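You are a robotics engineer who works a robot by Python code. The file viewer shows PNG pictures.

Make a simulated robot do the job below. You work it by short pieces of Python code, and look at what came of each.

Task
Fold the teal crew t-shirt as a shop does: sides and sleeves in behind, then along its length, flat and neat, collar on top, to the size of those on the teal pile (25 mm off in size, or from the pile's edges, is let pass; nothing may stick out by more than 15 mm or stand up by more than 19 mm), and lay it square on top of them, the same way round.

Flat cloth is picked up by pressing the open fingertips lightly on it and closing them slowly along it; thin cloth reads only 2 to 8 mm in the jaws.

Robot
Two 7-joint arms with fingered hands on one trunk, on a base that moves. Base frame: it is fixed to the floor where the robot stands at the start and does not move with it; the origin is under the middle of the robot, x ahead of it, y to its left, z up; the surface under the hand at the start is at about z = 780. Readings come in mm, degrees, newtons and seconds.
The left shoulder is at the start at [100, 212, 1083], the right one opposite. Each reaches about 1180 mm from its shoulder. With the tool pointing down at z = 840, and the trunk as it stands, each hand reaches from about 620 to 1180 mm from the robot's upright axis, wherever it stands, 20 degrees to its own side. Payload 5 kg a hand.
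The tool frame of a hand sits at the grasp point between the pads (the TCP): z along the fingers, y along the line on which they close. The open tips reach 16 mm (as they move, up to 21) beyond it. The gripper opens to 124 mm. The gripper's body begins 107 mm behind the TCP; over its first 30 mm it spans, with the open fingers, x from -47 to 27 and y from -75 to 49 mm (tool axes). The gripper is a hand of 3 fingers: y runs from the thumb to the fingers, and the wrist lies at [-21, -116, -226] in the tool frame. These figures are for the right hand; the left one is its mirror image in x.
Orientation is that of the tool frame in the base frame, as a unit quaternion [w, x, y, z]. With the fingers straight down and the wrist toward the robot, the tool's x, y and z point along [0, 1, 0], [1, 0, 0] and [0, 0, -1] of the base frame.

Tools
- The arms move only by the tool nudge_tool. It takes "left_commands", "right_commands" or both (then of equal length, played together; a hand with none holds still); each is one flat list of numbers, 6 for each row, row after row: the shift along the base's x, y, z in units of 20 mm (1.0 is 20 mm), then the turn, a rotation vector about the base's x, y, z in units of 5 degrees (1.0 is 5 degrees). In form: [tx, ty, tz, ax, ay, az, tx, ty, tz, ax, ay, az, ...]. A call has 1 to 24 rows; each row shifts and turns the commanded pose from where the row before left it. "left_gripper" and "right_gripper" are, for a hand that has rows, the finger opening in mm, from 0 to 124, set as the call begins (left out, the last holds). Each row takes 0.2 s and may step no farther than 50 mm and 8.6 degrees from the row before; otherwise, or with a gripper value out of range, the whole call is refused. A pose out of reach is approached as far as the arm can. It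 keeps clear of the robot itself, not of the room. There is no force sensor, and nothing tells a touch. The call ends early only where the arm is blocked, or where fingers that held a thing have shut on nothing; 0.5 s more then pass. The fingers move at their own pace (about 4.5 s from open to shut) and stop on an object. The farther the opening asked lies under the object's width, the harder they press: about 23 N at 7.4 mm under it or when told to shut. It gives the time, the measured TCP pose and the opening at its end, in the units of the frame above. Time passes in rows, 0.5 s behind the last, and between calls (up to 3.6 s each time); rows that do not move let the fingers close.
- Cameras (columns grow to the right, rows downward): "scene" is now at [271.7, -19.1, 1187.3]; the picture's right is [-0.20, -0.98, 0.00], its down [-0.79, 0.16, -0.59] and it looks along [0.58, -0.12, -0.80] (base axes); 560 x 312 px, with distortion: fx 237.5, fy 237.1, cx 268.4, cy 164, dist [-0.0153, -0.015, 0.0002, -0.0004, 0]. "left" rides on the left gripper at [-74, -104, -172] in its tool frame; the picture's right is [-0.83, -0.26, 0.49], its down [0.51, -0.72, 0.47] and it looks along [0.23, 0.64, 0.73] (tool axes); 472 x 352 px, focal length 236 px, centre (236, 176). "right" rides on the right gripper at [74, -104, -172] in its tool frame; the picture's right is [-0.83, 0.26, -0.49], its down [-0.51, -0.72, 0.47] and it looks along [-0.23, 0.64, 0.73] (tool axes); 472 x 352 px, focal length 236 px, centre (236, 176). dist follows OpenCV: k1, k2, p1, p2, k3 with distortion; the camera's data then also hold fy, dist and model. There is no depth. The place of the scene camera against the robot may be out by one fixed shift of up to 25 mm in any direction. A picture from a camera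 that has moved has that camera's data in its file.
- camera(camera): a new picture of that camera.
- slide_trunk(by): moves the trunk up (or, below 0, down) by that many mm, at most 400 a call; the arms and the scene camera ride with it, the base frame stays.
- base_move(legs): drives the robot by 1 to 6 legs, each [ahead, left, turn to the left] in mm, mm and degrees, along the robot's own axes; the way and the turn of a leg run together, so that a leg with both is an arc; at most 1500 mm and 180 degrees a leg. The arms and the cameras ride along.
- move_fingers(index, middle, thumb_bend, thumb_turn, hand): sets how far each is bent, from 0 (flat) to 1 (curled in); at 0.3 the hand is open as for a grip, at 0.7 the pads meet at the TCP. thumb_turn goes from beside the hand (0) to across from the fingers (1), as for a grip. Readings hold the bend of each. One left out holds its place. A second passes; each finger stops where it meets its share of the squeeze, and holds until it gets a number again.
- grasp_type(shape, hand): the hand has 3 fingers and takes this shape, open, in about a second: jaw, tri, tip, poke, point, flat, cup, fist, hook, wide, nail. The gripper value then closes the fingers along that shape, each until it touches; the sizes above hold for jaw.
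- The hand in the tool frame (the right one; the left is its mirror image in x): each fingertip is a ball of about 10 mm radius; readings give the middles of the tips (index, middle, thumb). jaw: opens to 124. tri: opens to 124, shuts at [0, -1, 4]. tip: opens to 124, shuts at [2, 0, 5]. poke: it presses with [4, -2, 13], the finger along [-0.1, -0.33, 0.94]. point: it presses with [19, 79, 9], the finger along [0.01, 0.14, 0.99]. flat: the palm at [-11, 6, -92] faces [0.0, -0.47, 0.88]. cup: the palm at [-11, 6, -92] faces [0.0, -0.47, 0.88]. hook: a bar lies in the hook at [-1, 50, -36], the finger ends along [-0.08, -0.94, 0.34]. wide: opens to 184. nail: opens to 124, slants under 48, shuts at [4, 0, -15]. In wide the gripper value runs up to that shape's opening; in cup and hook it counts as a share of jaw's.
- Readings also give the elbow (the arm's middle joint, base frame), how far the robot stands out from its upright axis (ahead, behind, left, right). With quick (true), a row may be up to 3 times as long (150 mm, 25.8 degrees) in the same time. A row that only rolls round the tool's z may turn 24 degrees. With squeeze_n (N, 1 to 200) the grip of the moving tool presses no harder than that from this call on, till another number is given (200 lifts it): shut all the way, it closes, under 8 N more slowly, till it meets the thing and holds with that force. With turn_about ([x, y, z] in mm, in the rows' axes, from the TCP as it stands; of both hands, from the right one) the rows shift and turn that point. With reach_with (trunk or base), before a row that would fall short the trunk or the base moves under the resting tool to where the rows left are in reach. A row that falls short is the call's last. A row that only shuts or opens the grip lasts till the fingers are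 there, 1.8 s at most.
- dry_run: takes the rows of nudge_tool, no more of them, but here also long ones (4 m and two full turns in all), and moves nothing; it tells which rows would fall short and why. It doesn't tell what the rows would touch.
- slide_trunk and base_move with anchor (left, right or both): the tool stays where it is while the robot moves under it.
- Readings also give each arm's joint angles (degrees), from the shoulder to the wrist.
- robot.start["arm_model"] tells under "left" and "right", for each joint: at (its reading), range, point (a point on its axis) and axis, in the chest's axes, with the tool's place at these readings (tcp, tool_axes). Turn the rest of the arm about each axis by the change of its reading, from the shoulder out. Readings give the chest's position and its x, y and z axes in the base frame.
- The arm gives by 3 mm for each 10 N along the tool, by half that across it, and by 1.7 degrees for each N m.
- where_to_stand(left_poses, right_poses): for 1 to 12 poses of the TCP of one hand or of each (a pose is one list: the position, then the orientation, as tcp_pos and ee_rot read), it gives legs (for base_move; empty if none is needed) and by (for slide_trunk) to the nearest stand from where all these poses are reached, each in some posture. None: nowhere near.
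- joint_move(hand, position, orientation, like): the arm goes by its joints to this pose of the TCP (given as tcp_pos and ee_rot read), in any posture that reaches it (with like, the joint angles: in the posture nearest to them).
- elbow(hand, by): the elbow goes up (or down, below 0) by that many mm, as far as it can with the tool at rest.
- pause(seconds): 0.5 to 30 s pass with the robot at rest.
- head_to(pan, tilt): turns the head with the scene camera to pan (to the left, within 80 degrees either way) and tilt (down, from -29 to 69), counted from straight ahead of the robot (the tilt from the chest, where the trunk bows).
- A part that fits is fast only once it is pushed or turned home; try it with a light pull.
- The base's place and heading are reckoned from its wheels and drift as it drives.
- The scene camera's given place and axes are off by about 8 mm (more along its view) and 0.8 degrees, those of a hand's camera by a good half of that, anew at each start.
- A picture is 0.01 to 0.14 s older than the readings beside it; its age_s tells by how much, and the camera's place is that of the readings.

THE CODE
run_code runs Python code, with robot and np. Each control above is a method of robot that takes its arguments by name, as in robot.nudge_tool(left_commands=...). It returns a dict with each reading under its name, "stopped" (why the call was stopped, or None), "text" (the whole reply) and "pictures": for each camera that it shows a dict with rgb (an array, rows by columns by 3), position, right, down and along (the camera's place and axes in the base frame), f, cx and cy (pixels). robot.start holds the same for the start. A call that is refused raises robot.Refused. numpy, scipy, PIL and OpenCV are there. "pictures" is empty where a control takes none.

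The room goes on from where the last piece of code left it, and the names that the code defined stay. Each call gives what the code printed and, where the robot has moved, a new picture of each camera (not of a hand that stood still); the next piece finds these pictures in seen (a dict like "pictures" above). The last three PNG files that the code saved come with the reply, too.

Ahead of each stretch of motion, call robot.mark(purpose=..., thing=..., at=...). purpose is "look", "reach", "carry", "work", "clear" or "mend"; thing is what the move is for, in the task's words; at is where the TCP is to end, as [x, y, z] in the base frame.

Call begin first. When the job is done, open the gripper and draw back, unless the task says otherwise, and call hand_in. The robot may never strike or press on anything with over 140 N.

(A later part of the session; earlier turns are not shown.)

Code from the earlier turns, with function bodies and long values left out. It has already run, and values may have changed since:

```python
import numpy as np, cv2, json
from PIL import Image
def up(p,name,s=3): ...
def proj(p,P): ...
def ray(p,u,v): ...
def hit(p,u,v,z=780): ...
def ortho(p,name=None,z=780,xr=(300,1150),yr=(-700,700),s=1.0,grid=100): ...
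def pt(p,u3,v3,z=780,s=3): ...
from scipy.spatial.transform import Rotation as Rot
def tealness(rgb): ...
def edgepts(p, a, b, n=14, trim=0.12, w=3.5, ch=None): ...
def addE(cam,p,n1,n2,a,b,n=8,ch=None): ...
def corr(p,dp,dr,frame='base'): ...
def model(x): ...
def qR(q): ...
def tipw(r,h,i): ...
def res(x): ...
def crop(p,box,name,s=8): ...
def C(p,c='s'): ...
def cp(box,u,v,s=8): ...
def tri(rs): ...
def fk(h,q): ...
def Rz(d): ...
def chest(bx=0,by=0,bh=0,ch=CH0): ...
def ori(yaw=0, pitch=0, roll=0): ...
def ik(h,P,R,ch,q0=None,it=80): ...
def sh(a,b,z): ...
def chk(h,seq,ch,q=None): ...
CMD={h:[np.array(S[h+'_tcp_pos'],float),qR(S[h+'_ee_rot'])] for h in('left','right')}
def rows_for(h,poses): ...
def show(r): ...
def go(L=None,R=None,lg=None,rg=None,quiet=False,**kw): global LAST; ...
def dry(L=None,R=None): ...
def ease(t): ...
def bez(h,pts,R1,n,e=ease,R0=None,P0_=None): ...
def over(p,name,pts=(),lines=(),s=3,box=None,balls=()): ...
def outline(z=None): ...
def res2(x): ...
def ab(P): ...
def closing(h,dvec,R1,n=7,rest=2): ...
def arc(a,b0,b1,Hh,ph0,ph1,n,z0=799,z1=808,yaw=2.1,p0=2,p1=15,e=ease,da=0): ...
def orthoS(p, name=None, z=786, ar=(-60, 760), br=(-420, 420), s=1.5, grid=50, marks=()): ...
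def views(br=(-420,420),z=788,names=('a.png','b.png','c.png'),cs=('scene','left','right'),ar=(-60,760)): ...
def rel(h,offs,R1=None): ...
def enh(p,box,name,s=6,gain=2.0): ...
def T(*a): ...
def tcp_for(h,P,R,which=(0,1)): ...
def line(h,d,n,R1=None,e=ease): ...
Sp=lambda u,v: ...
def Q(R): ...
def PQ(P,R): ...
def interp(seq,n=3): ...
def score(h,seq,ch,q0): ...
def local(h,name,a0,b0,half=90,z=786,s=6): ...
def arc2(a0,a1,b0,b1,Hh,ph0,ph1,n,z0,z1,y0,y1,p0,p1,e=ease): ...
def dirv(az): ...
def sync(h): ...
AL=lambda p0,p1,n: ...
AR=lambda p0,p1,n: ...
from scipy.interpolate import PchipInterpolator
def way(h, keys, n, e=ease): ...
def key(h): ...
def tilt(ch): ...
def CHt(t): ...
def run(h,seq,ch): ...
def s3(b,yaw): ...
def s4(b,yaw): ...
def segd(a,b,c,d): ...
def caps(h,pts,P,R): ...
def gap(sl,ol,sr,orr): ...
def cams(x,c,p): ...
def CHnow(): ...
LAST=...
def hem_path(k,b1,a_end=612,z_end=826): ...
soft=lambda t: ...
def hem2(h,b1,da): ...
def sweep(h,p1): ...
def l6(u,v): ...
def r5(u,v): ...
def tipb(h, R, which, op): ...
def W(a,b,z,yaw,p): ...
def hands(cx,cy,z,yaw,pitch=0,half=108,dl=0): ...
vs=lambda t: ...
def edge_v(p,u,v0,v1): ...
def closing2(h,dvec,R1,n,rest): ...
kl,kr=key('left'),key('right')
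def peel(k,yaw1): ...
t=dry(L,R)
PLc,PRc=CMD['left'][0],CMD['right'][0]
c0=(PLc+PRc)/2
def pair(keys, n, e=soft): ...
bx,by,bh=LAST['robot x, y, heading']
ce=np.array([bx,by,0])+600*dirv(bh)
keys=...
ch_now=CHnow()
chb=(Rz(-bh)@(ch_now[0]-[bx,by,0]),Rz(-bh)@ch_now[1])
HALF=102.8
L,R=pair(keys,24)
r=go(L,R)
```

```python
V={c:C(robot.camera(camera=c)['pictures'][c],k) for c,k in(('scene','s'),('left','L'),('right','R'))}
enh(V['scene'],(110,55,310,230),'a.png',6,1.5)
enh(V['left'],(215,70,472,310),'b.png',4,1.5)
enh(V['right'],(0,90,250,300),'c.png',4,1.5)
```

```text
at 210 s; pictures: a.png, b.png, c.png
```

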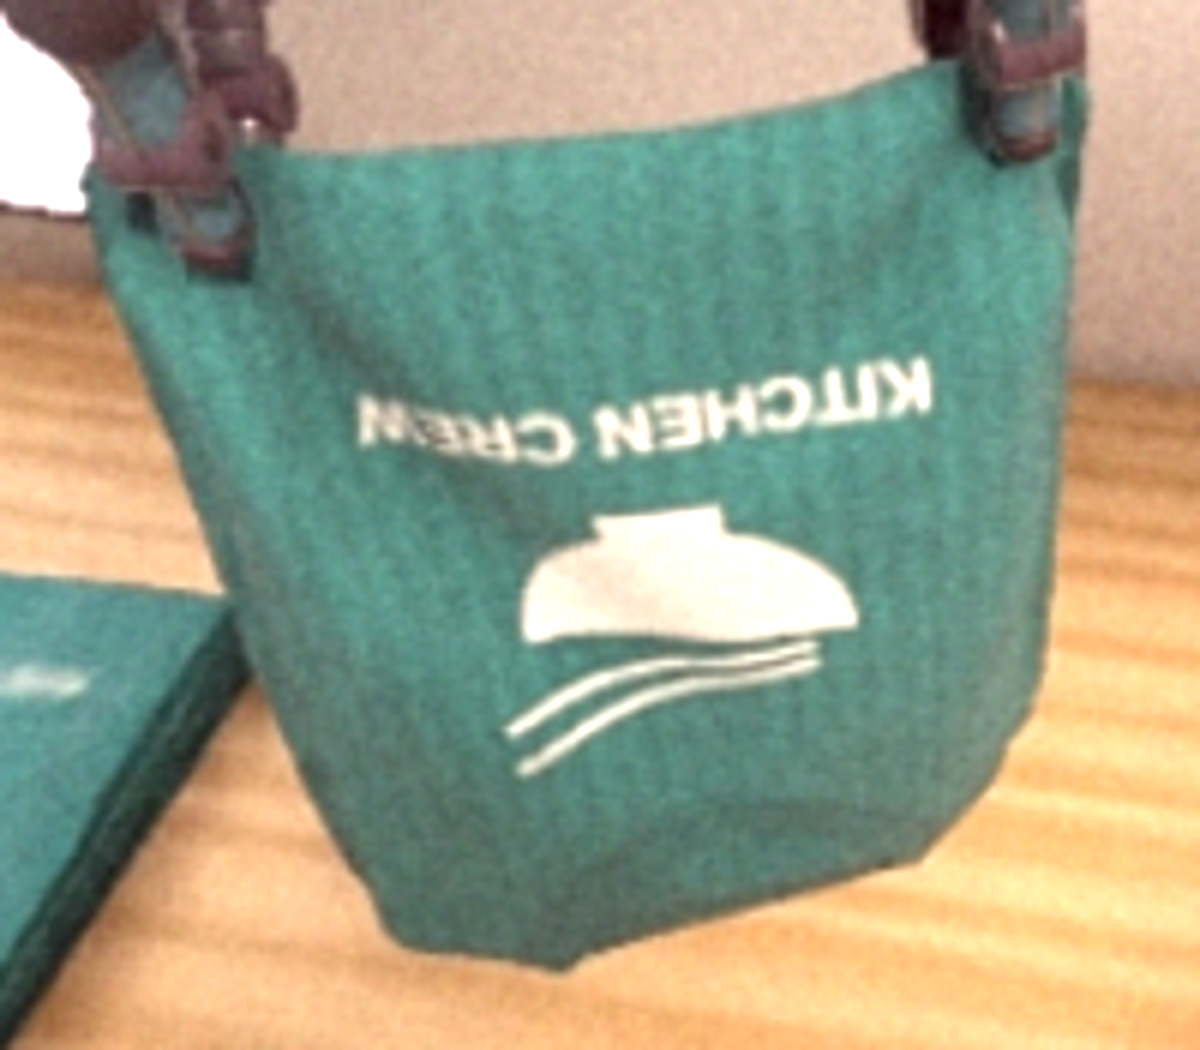

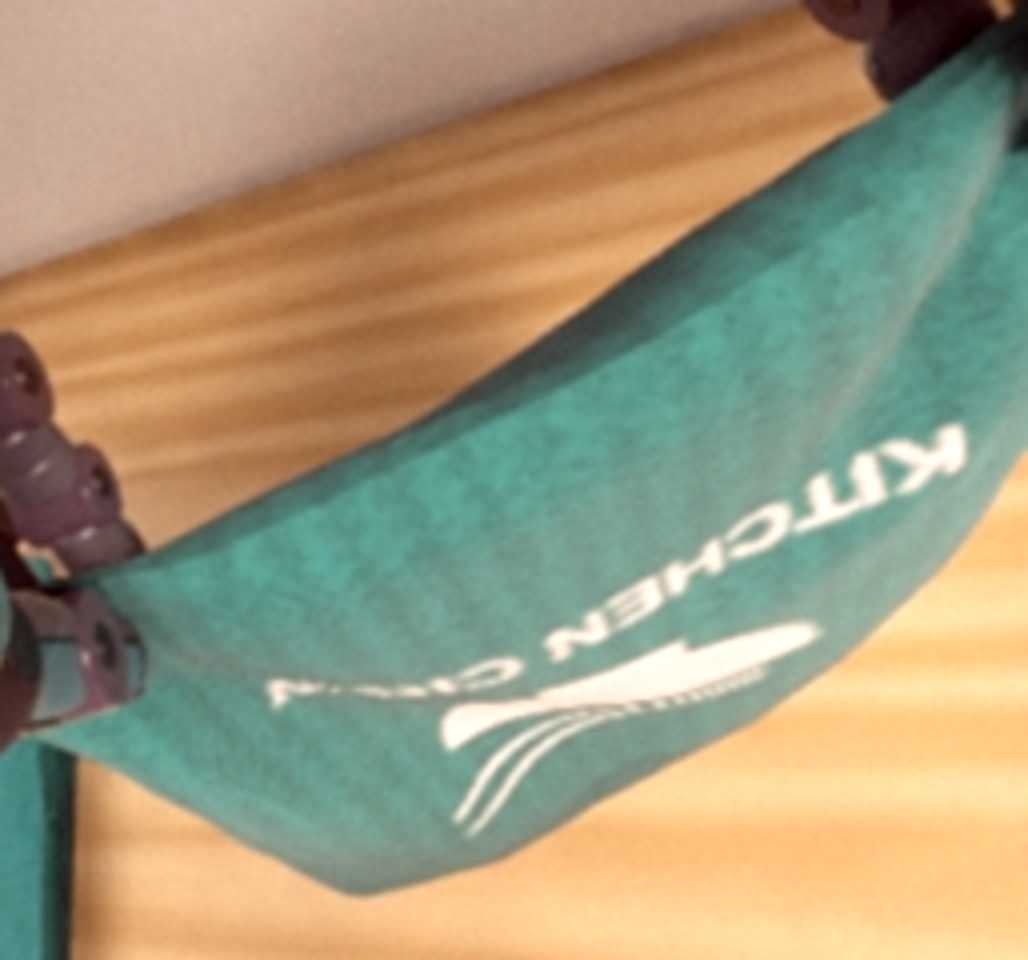

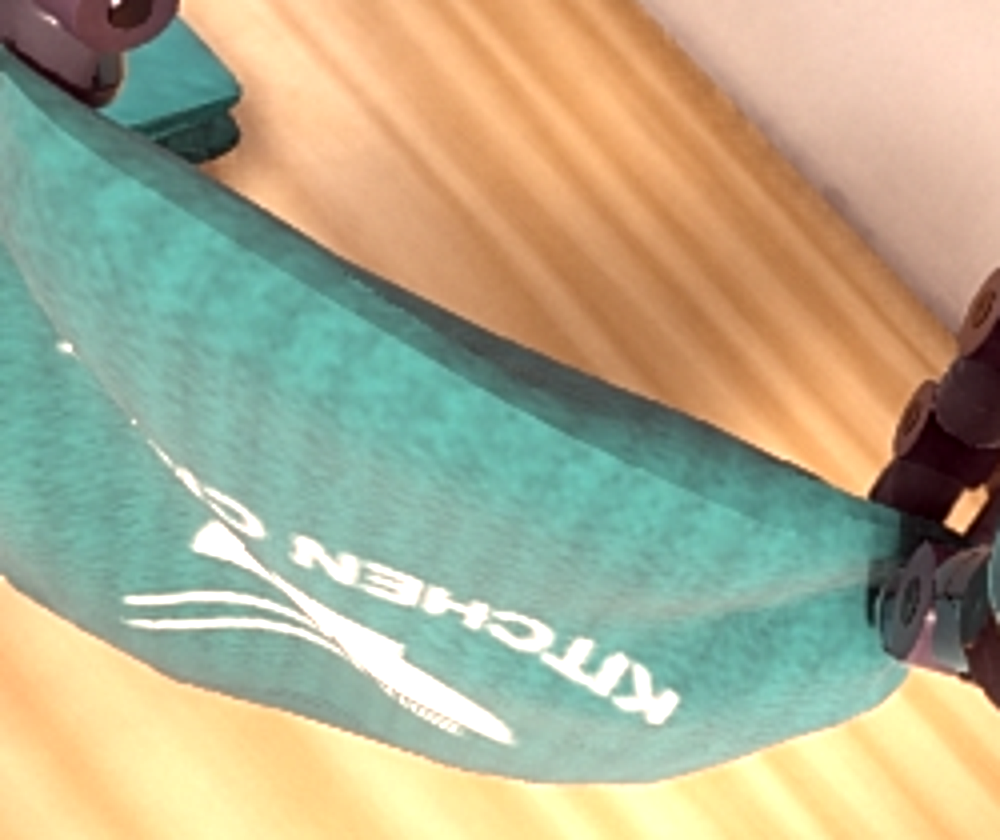

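```python
fs=lambda u,v:(110+(u+.5)/6-.5,55+(v+.5)/6-.5); fl=lambda u,v:(215+(u+.5)/4-.5,70+(v+.5)/4-.5); fr=lambda u,v:((u+.5)/4-.5,90+(v+.5)/4-.5)
cm=(np.array(LAST['left_tcp_pos'])+LAST['right_tcp_pos'])/2
loc=lambda P:(Rz(-22.5)@(P-cm)).round()
F={'K':((928,362),(965,428),(680,695)),'bowlR':((858,625),(822,635),(515,742)),'bowlL':((528,640),(448,748),(192,548)),'st1':((510,735),(458,822),(125,601)),'st2':((520,772),(470,835),(128,625)),'N':((598,458),(550,662),(292,558)),'W':((362,442),(277,708),(65,347))}
for k,(s,l,r_) in F.items():
    P,e=tri([(V['scene'],fs(*s)),(V['left'],fl(*l)),(V['right'],fr(*r_))]); print(k,loc(P),e)
for k,s in {'neckL':(565,972),'neckR':(918,862),'shL':(395,945),'shR':(1030,712),'cornerL':(88,180),'cornerR':(1088,90),'foldmid':(620,135)}.items():
    print(k,[tuple(loc(hit(V['scene'],*fs(*s),cm[2]+dz))[:3]) for dz in((-340,-320,-300,-280) if k[0] in 'ns' else (15,0,-15))])
```

```text
K [-30. -78. -62.] [[-1.0, 0.9], [4.2, -1.5], [-0.2, -1.6]]
bowlR [ -34.  -54. -157.] [[-0.2, 0.5], [3.0, -1.1], [-1.5, -1.8]]
bowlL [ -22.   52. -158.] [[-0.8, 0.7], [3.8, -0.8], [-1.6, -2.9]]
st1 [ -36.   63. -185.] [[-0.6, 0.6], [3.2, -1.2], [-2.2, -2.3]]
st2 [ -38.   63. -202.] [[-0.3, 0.6], [3.3, -1.0], [-2.6, -2.7]]
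N [-33.  15. -80.] [[-0.4, 0.8], [4.5, -0.9], [-2.0, -3.7]]
W [-14.  81. -80.] [[-0.7, 0.8], [4.0, -1.5], [-3.3, -3.7]]
neckL [(np.float64(-28.0), np.float64(75.0), np.float64(-340.0)), (np.float64(-40.0), np.float64(71.0), np.float64(-320.0)), (np.float64(-53.0), np.float64(67.0), np.float64(-300.0)), (np.float64(-66.0), np.float64(62.0), np.float64(-280.0))]
neckR [(np.float64(1.0), np.float64(-76.0), np.float64(-340.0)), (np.float64(-14.0), np.float64(-74.0), np.float64(-320.0)), (np.float64(-28.0), np.float64(-72.0), np.float64(-300.0)), (np.float64(-42.0), np.float64(-70.0), np.float64(-280.0))]
shL [(np.float64(-2.0), np.float64(144.0), np.float64(-340.0)), (np.float64(-16.0), np.float64(137.0), np.float64(-320.0)), (np.float64(-30.0), np.float64(131.0), np.float64(-300.0)), (np.float64(-44.0), np.float64(124.0), np.float64(-280.0))]
shR [(np.float64(76.0), np.float64(-142.0), np.float64(-340.0)), (np.float64(59.0), np.float64(-137.0), np.float64(-320.0)), (np.float64(42.0), np.float64(-133.0), np.float64(-300.0)), (np.float64(25.0), np.float64(-128.0), np.float64(-280.0))]
cornerL [(np.float64(-35.0), np.float64(109.0), np.float64(15.0)), (np.float64(-3.0), np.float64(123.0), np.float64(0.0)), (np.float64(28.0), np.float64(136.0), np.float64(-15.0))]
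cornerR [(np.float64(-34.0), np.float64(-119.0), np.float64(15.0)), (np.float64(-3.0), np.float64(-127.0), np.float64(0.0)), (np.float64(29.0), np.float64(-136.0), np.float64(-15.0))]
foldmid [(np.float64(-37.0), np.float64(-8.0), np.float64(15.0)), (np.float64(-6.0), np.float64(-6.0), np.float64(0.0)), (np.float64(25.0), np.float64(-4.0), np.float64(-15.0))]
at 210 s; pictures: none, as the robot has not moved
```

```python
ortho(V['scene'],'a.png',z=813,xr=(400,880),yr=(290,700),s=2,grid=50)
ortho(V['left'],'b.png',z=813,xr=(400,880),yr=(290,700),s=2,grid=50);
```

```text
at 210 s; pictures: a.png, b.png
```

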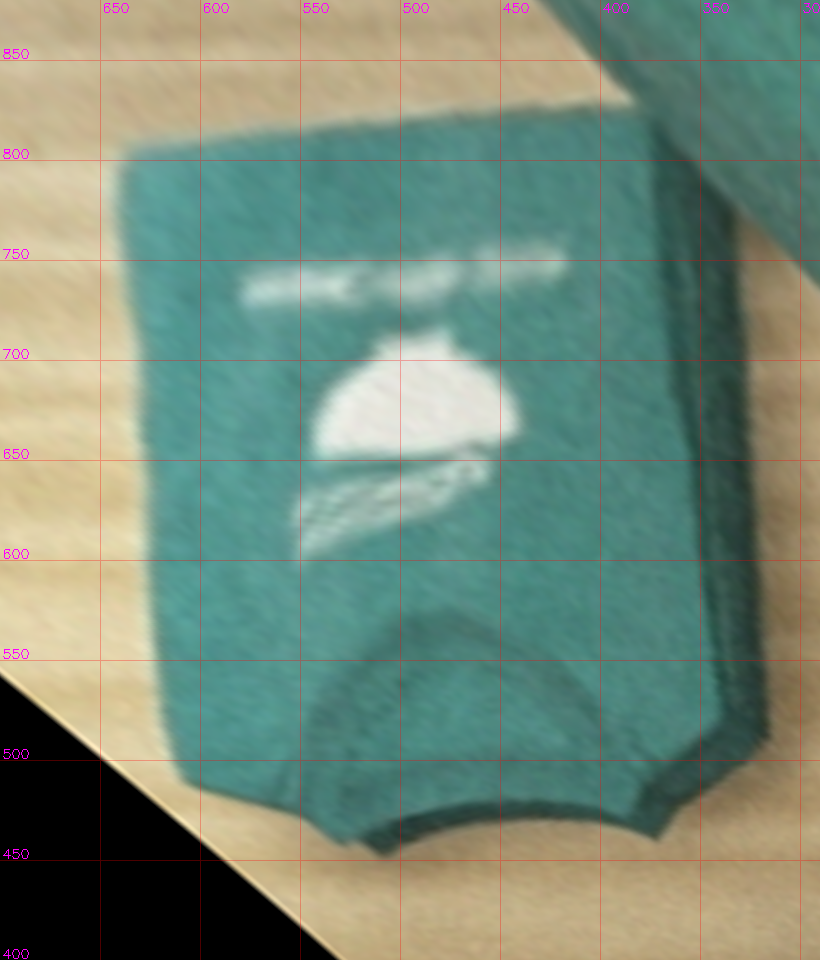

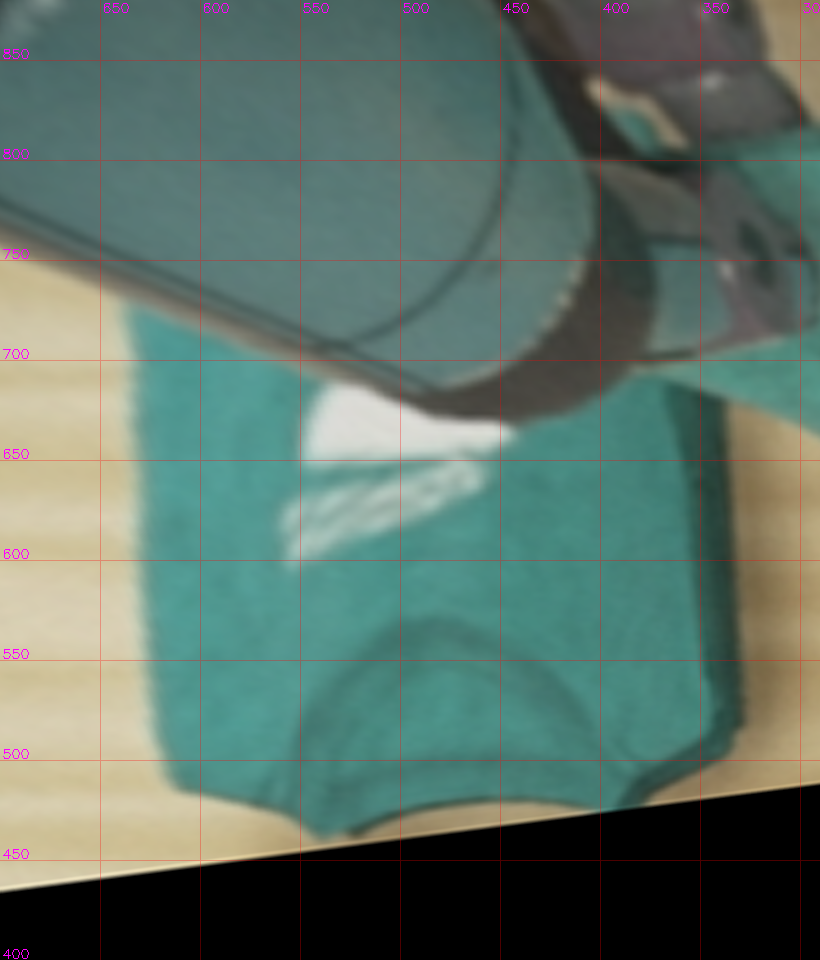

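```python
bx,by,bh=LAST['robot x, y, heading']
tgt=np.array([440,474.,0])-600*dirv(5.3); th=np.radians(5.3-bh)
d=(Rz(-bh)@(tgt-[bx,by,0]))[:2]
M=np.array([[np.sin(th)/th,-(1-np.cos(th))/th],[(1-np.cos(th))/th,np.sin(th)/th]])
leg=[*np.linalg.solve(M,d).round(0),5.3-bh]; print(tgt,d,leg)
robot.mark(purpose='carry',thing='folded teal t-shirt to the teal pile',at=[430,577,1200])
r=robot.base_move(legs=[[float(x) for x in leg]]); LAST=r
print(r['text'][:1500])
b2=r['robot x, y, heading']; Rm=Rz(b2[2]-bh)
for h in('left','right'): CMD[h]=[Rm@(CMD[h][0]-[bx,by,0])+[b2[0],b2[1],0],Rm@CMD[h][1]]
show(r)
```

```text
[-157.4  418.6    0. ] [-14.9 685.1] [np.float64(-118.0), np.float64(678.0), -17.2]
t: 216.3
left_tcp_pos: [421.4, 584.1, 1197.8]
left_ee_rot: [-0.001, 0.669, 0.743, -0.003]
left_grip_width: 0.4
left_shape: jaw
left_bend: [0.7, 0.7, 0.68, 1.0]
left_fingertips: [[-12.1, 6.9, 5.6], [14.8, 8.5, 5.0], [-3.7, -14.8, 4.7]]
left_joint angles: [151.6, 49.0, -101.5, 129.6, 80.3, -80.9, 81.6]
left_elbow: [137.1, 1003.1, 1426.1]
right_tcp_pos: [443.6, 379.3, 1199.4]
right_ee_rot: [0.002, 0.67, 0.743, 0.001]
right_grip_width: 0.3
right_shape: jaw
right_bend: [0.71, 0.7, 0.68, 1.0]
right_fingertips: [[8.4, 5.9, 4.1], [-16.6, 7.9, 4.7], [-2.7, -13.6, 3.0]]
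right_joint angles: [146.9, 49.4, -96.1, 129.7, 78.6, -84.1, 81.1]
right_elbow: [261.1, -92.1, 1404.0]
trunk travel left (down, up): [-434.0, 130.0]
robot x, y, heading: [-157.3, 421.5, 6.0]
stands out: [660.0, 260.0, 630.0, 630.0]
chest position: [-107.6, 425.7, 1248.5]
chest axes: [[0.885, 0.0911, -0.4566], [-0.1027, 0.9947, -0.0005], [0.4542, 0.0474, 0.8896]]
head pan, tilt: [-10.0, 46.0]
left [ 421.4  584.1 1197.8] dev [-7.6 -1.3 -2.2] rot [-0.2  0.3  0.1] w 0.4 tips [[-12.1, 6.9, 5.6], [14.8, 8.5, 5.0], [-3.7, -14.8, 4.7]] tipz [1182.2 1182.7 1183.2]
right [ 443.6  379.3 1199.4] dev [-6.5 -1.6 -0.6] rot [-0.1 -0.2  0. ] w 0.3 tips [[8.4, 5.9, 4.1], [-16.6, 7.9, 4.7], [-2.7, -13.6, 3.0]] tipz [1185.3 1184.8 1186.3]
t 216.3 stopped None chest [-107.6, 425.7, 1248.5] base [-157.3, 421.5, 6.0]
at 216 s; pictures: scene, right, left
```

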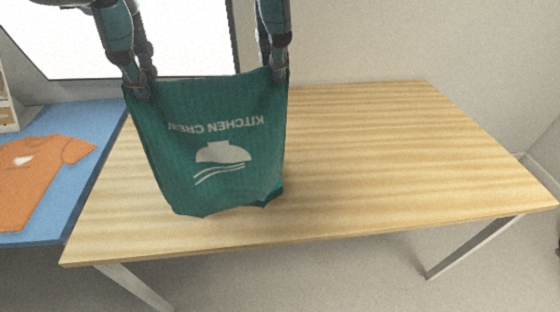

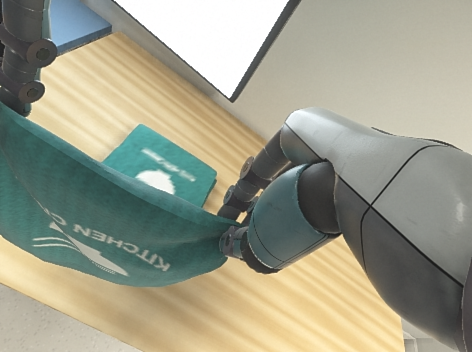

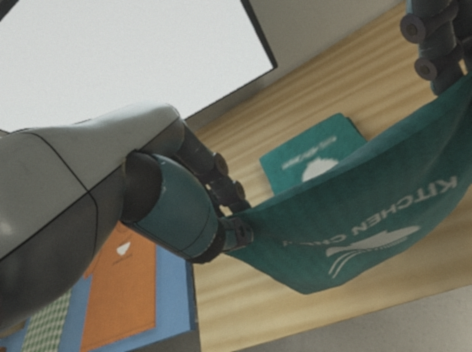

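```python
for h,dv in(('left',[-1,0.4,-1.9]),('right',[0.4,0.1,-0.3])):
    CMD[h][0]=np.array(LAST[h+'_tcp_pos'])-dv
V={c:C(robot.camera(camera=c)['pictures'][c],k) for c,k in(('scene','s'),('left','L'),('right','R'))}
ortho(V['left'],'a.png',z=813,xr=(560,880),yr=(290,700),s=2.5,grid=50)
ortho(V['right'],'b.png',z=813,xr=(560,880),yr=(290,700),s=2.5,grid=50)
ortho(V['scene'],'c.png',z=783,xr=(300,1200),yr=(-600,1000),s=0.7,grid=100);
```

```text
at 217 s; pictures: a.png, b.png, c.png
```

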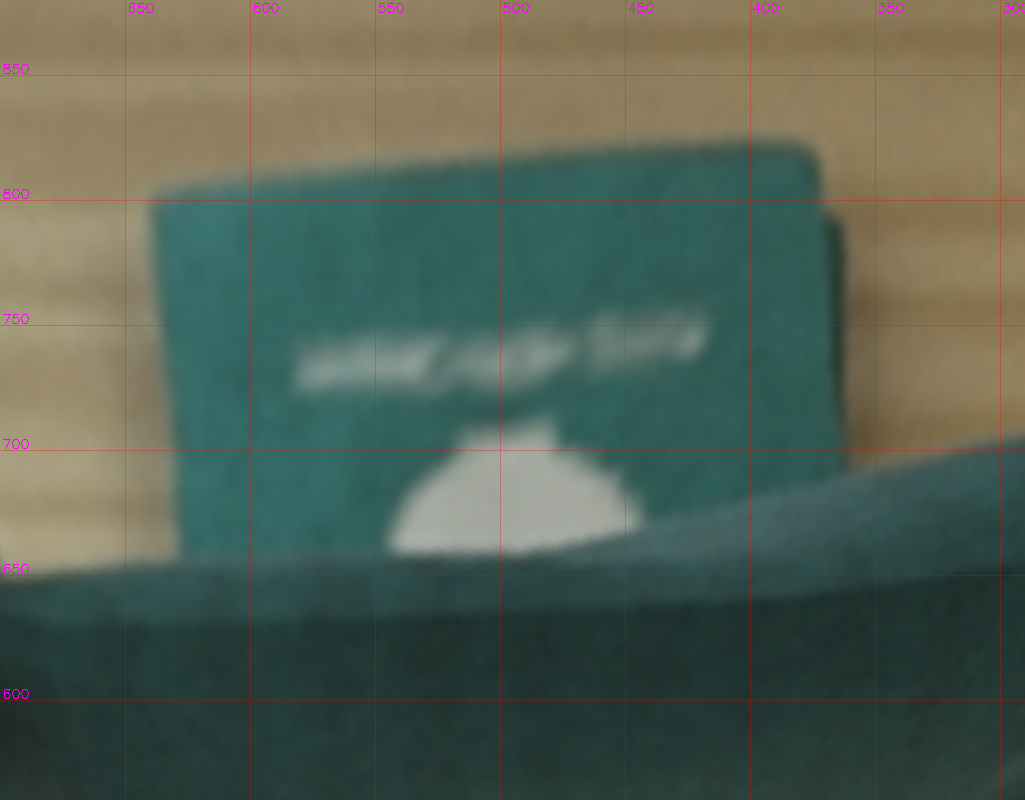

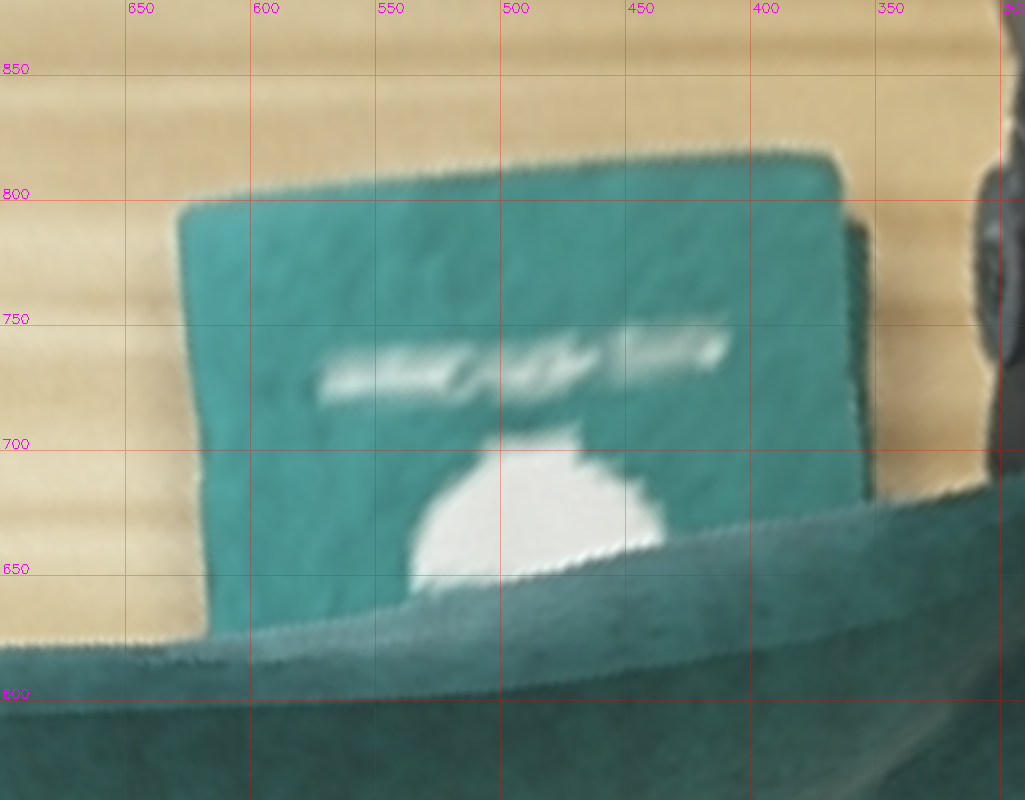

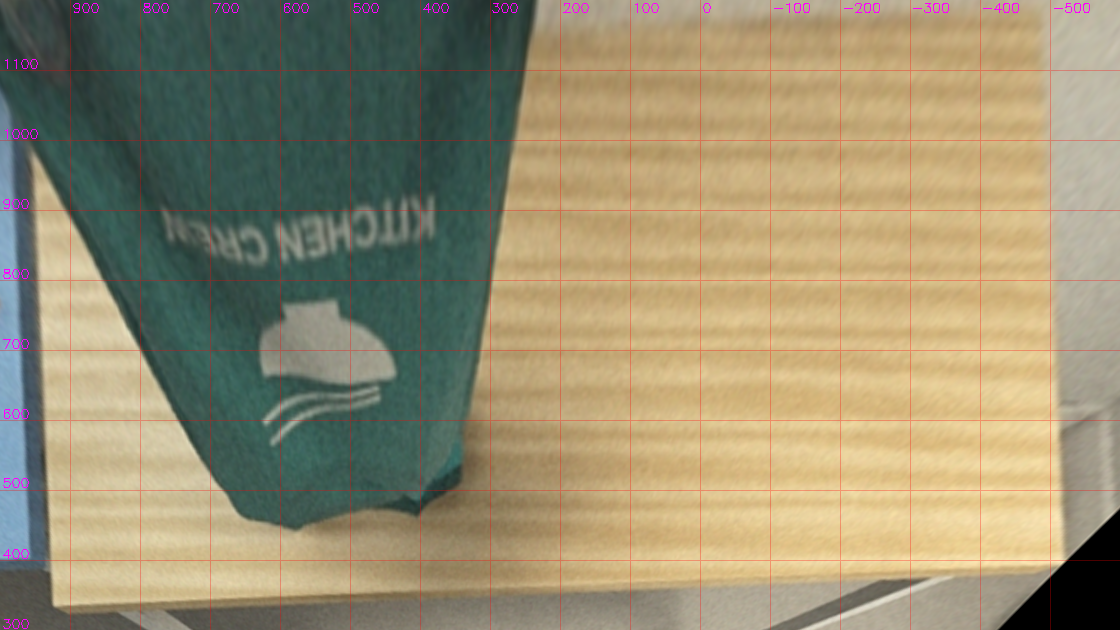

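```python
FE=np.array([814,501,0.]); AZ=5.0; U_=dirv(AZ); W_=dirv(AZ+90)
def pd(P): d=np.array(P,float)[:2]-FE[:2]; return np.array([d@U_[:2],d@W_[:2]])
def pw(d,l,z): return FE+d*U_+l*W_+[0,0,z]
def pk(u,d,l,z,p,yaw=AZ): c=pw(d,l,0); return (u,c[0],c[1],z,yaw,p,0)
c0=(CMD['left'][0]+CMD['right'][0])/2; print(pd(c0),c0,np.linalg.norm(CMD['left'][0]-CMD['right'][0])/2,key('left')[4:],key('right')[4:])
d0,l0=pd(c0)
keys=[pk(0,d0,l0,1200,0,6.0),pk(0.11,-400,6,1166,0,5.4),pk(0.2,-399,1,1136,0),pk(0.3,-360,0,1124,0),pk(0.42,-305,0,1102,-2),pk(0.58,-238,0,1054,-6),pk(0.8,-158,0,978,-11),pk(1,-98,0,918,-15)]
L,R=pair(keys,24,lambda t:0.7*t+0.3*ease(t))
print([tuple(int(x) for x in (pd((l[0]+r_[0])/2)[0],l[0][2])) for l,r_ in zip(L,R)])
print(dry(L,R))
for p in(-20,-28,-35):
    l,r_=hands(*pw(-18,0,0)[:2],840,AZ,p,HALF); l2,r2=hands(*pw(35,0,0)[:2],870,AZ,p+8,HALF)
    print(p,dry(L[::2]+[l,l2],R[::2]+[r_,r2])[:300])
```

```text
[-381.5   13.7] [ 432.8  481.5 1199.7] 102.77753888861129 [np.float64(5.899999999999995), np.float64(0.0)] [np.float64(5.899999999999995), np.float64(0.0)]
[(-389, 1190), (-395, 1180), (-399, 1169), (-400, 1155), (-399, 1140), (-395, 1132), (-376, 1128), (-355, 1122), (-333, 1114), (-311, 1105), (-290, 1094), (-270, 1079), (-250, 1064), (-231, 1048), (-213, 1032), (-196, 1016), (-180, 1000), (-165, 985), (-151, 971), (-138, 958), (-126, 947), (-115, 936), (-106, 926), (-98, 918)]
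every row is in reach
left fingertips at the last pose, as now bent (base frame): [[713.0, 582.0, 909.0], [712.0, 610.0, 909.0], [691.0, 589.0, 916.0]]
right fingertips at the last pose, as now bent (base frame): [[731.0, 398.0, 912.0], [734.0, 373.0, 911.0], [712.0, 384.0, 919.0]]
-20 every row is in reach
left fingertips at the last pose, as now bent (base frame): [[846.0, 594.0, 861.0], [845.0, 621.0, 862.0], [824.0, 600.0, 868.0]]
right fingertips at the last pose, as now bent (base frame): [[864.0, 410.0, 865.0], [866.0, 385.0, 864.0], [844.0, 396.0, 870.0]]
-28 left hand would fall short: row 14 (row 14: the arm is stretched; short by 12.0 mm and 1.0 degrees; the last pose is in reach with the trunk moved by -50.0 mm; with reach_with the robot looks for a place from which the rows are in reach)
left fingertips at the last pose, as now bent (base frame): [[
-35 left hand would fall short: row 13, 14 (row 13: the arm is stretched; short by 14.0 mm and 2.0 degrees; the last pose is in reach with the trunk moved by -150.0 mm; with reach_with the robot looks for a place from which the rows are in reach)
right hand would fall short: row 13, 14 (row 13: the arm
at 217 s; pictures: scene
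```

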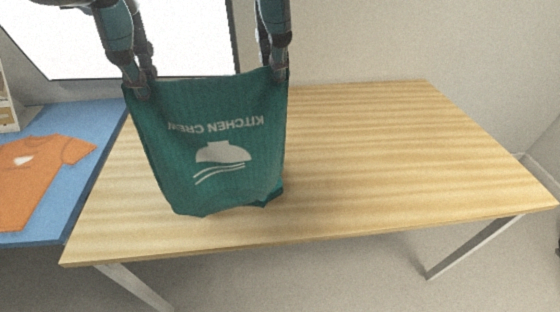

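```python
robot.mark(purpose='carry',thing='lay the folded teal t-shirt on the teal pile',at=list(pw(-18,HALF,840)))
LL,LR=L,R
r=go(LL[:12],LR[:12])
V={c:C(robot.camera(camera=c)['pictures'][c],k) for c,k in(('scene','s'),('left','L'),('right','R'))}
enh(V['scene'],(130,70,330,245),'a.png',6,1.5)
```

```text
left [ 534.6  578.7 1076.9] dev [-0.9 -1.1 -3. ] rot [ 0.1  0.2 -0.1] w 0.3 tips [[-12.1, 6.9, 5.6], [14.8, 8.5, 5.0], [-3.7, -14.8, 4.7]] tipz [1060.8 1061.3 1063.3]
right [ 554.6  374.2 1079.5] dev [ 1.2 -0.8 -0.4] rot [-0.  -0.4  0.2] w 0.3 tips [[8.4, 5.9, 4.1], [-16.6, 7.9, 4.7], [-2.7, -13.6, 3.0]] tipz [1065.  1064.4 1067.3]
t 220.9 stopped None chest [-107.9, 425.1, 1248.2] base [-157.3, 421.4, 6.0]
at 222 s; pictures: scene, right, left, a.png
```

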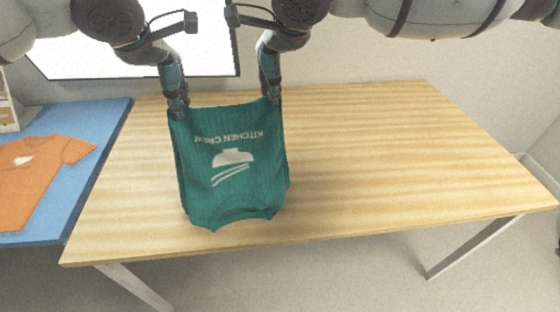

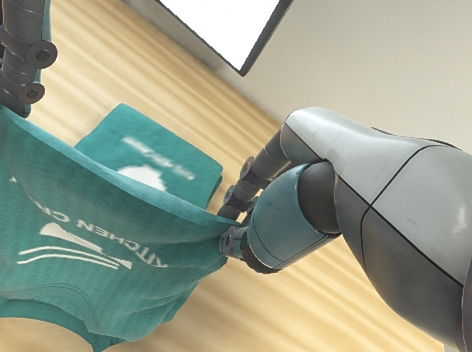

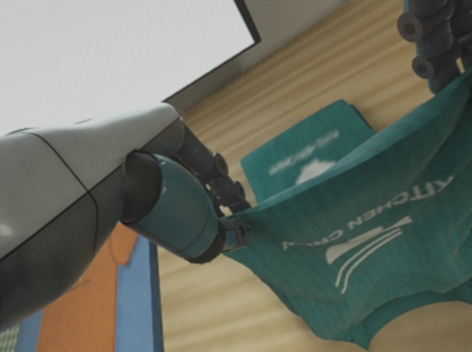

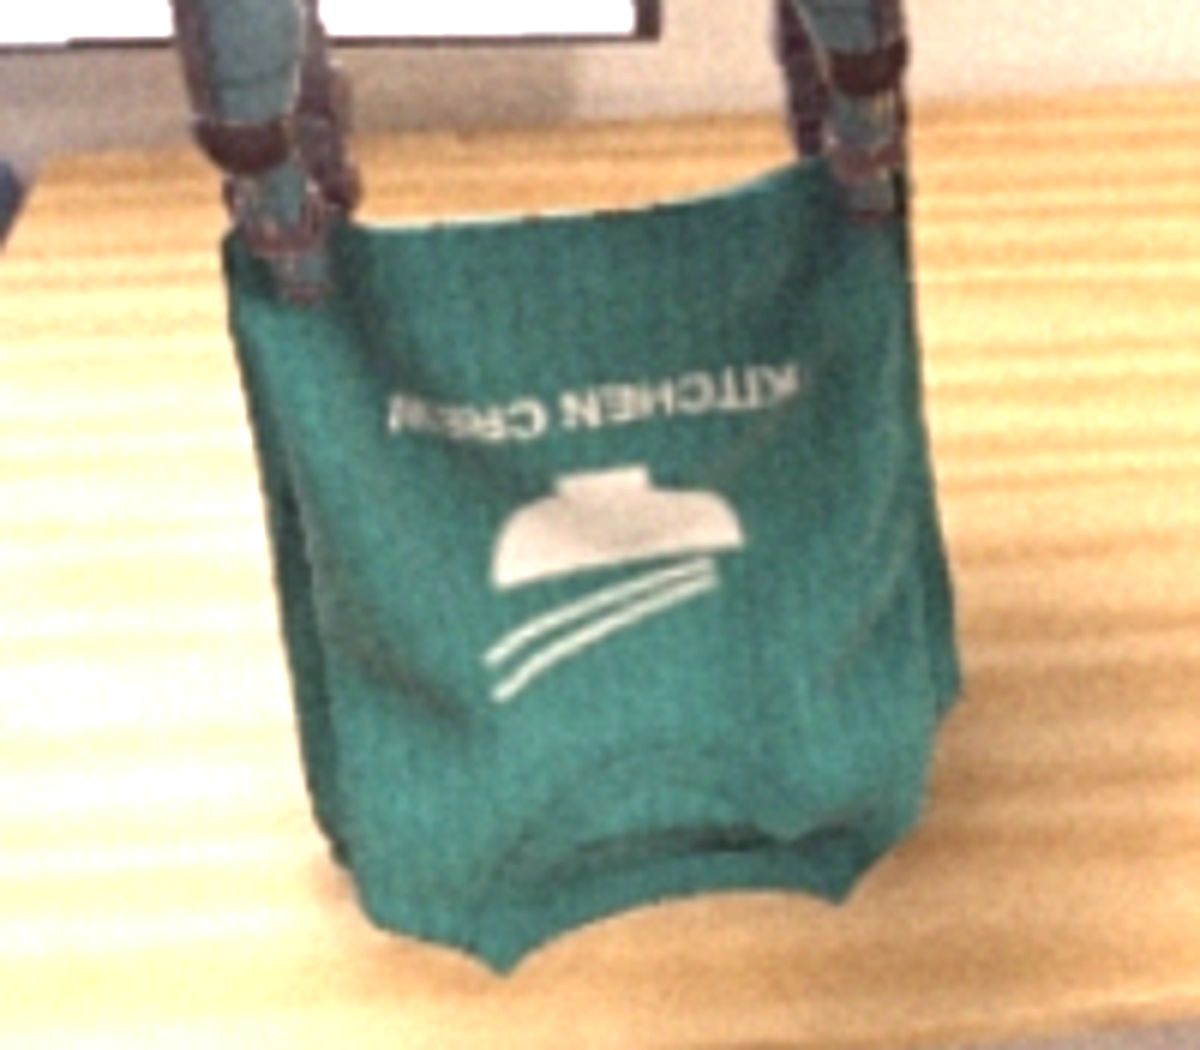

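```python
def orthoP(p,name,z=825,dr=(-430,60),lr=(-200,200),s=2.2,grid=50,gain=1.4,marks=()):
    ds=np.arange(dr[1],dr[0],-1/s); ls=np.arange(lr[1],lr[0],-1/s); D,Lm=np.meshgrid(ds,ls,indexing='ij')
    Wd=FE+D.reshape(-1,1)*U_+Lm.reshape(-1,1)*W_+[0,0,z]; uv=proj(p,Wd).astype(np.float32)
    im=cv2.remap(np.ascontiguousarray(p['rgb']),uv[:,0].reshape(D.shape),uv[:,1].reshape(D.shape),cv2.INTER_CUBIC).astype(float)
    m=(im[...,1]-im[...,0])>25; mu=np.median(im[m],axis=0) if m.any() else 128
    im=np.clip((im-mu)*gain+mu+20,0,255).astype(np.uint8); o=im.copy()
    for d in range(int(np.ceil(dr[0]/grid))*grid,dr[1],grid): y=int((dr[1]-d)*s); cv2.line(o,(0,y),(o.shape[1],y),(255,0,0),1)
    for l in range(int(np.ceil(lr[0]/grid))*grid,lr[1],grid): x=int((lr[1]-l)*s); cv2.line(o,(x,0),(x,o.shape[0]),(255,0,0),1)
    im=cv2.addWeighted(im,.82,o,.18,0)
    for d in range(int(np.ceil(dr[0]/grid))*grid,dr[1],grid): cv2.putText(im,str(d),(2,int((dr[1]-d)*s)-2),0,.45,(255,0,255),1)
    for l in range(int(np.ceil(lr[0]/grid))*grid,lr[1],grid): cv2.putText(im,str(l),(int((lr[1]-l)*s)+2,12),0,.45,(255,0,255),1)
    for d,l in marks: cv2.drawMarker(im,(int((lr[1]-l)*s),int((dr[1]-d)*s)),(255,255,0),0,10,1)
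    Image.fromarray(im).save(name)
PILE=[(0,134),(0,-134),(-325,137),(-325,-137),(-355,62),(-355,-82)]
enh(V['right'],(0,200,240,352),'a.png',5,1.6); enh(V['left'],(240,200,472,352),'b.png',5,1.8)
orthoP(V['scene'],'c.png',z=818,dr=(-430,-150),s=2.8,marks=PILE)
```

```text
at 222 s; pictures: a.png, b.png, c.png
```

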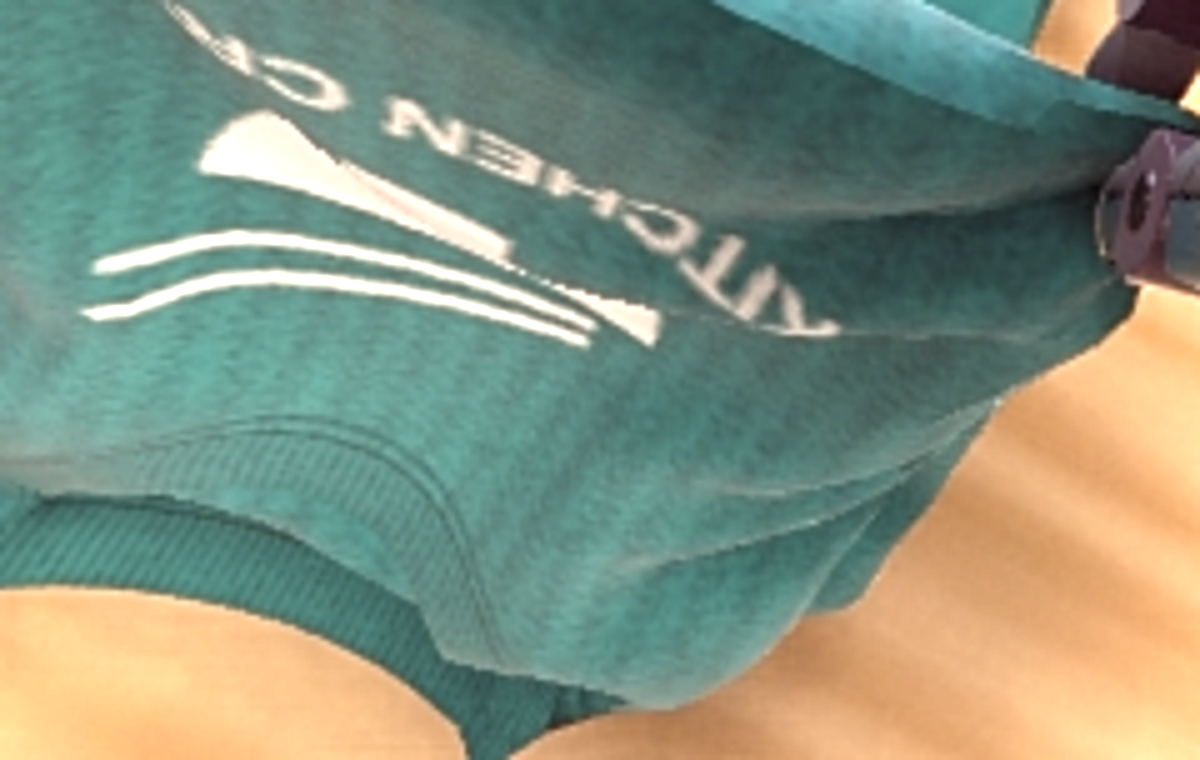

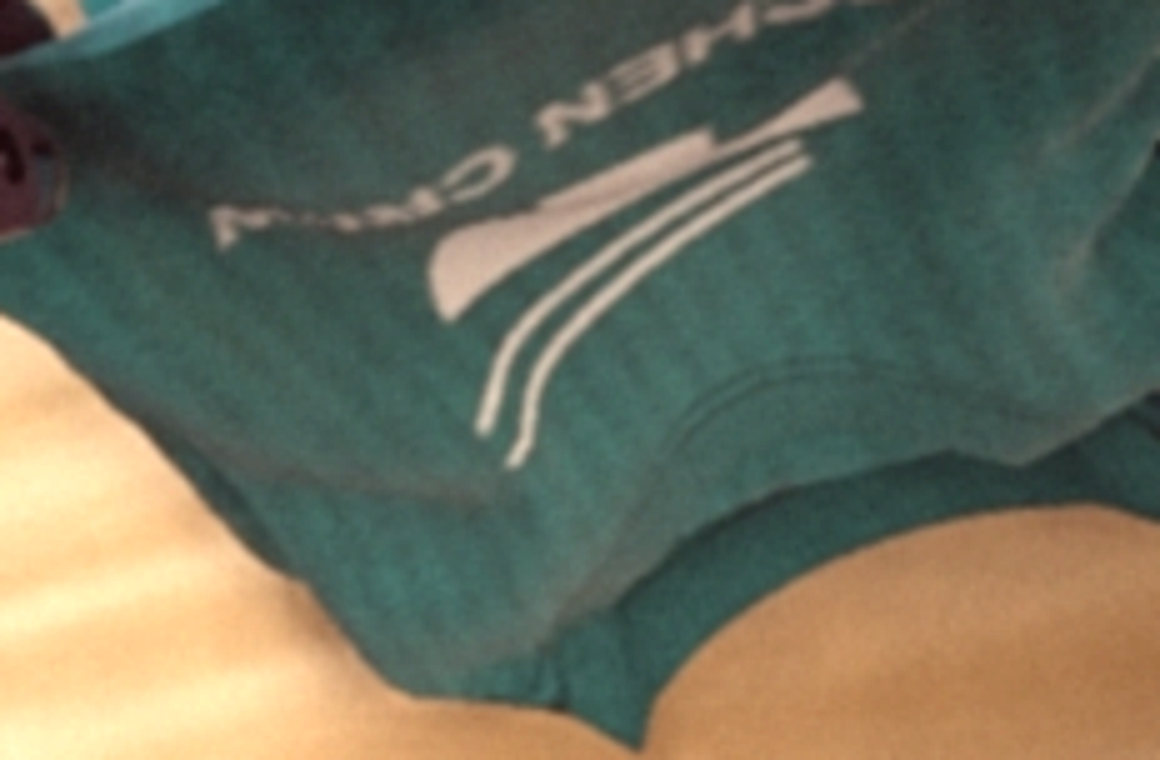

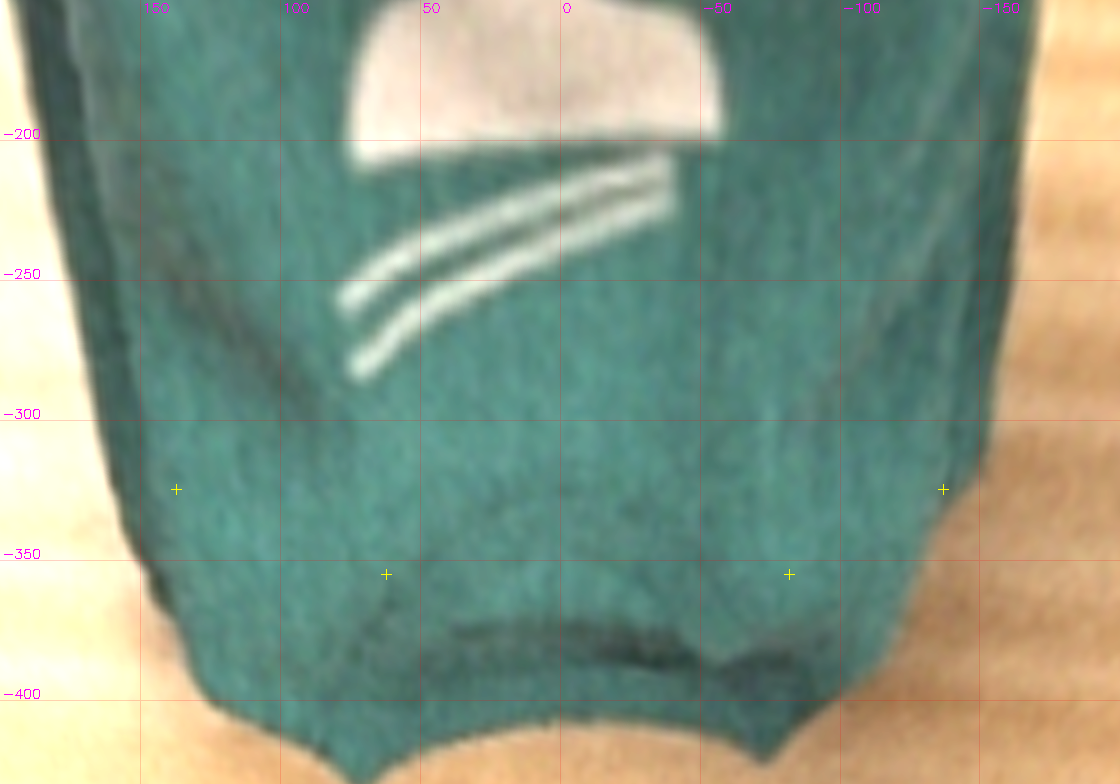

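```python
assert 'every row' in dry(LL[12:],LR[12:])
r=go(LL[12:],LR[12:])
V={c:C(robot.camera(camera=c)['pictures'][c],k) for c,k in(('scene','s'),('left','L'),('right','R'))}
enh(V['scene'],(150,100,320,245),'a.png',7,1.5)
orthoP(V['scene'],'b.png',z=825,marks=PILE)
```

```text
left [706.3 594.2 915.4] dev [-1.1 -0.7 -2.6] rot [0.2 0.3 0.1] w 0.3 tips [[-12.1, 6.9, 5.6], [14.8, 8.5, 5.0], [-3.7, -14.8, 4.7]] tipz [898.1 898.4 904.8]
right [726.2 389.2 917.9] dev [ 0.9 -0.8 -0.1] rot [ 0.1 -0.4  0.1] w 0.3 tips [[8.4, 5.9, 4.1], [-16.6, 7.9, 4.7], [-2.7, -13.6, 3.0]] tipz [902.5 901.3 908.4]
t 224.6 stopped None chest [-108.4, 425.1, 1248.5] base [-157.3, 421.4, 6.0]
at 225 s; pictures: scene, right, left, a.png, b.png
```

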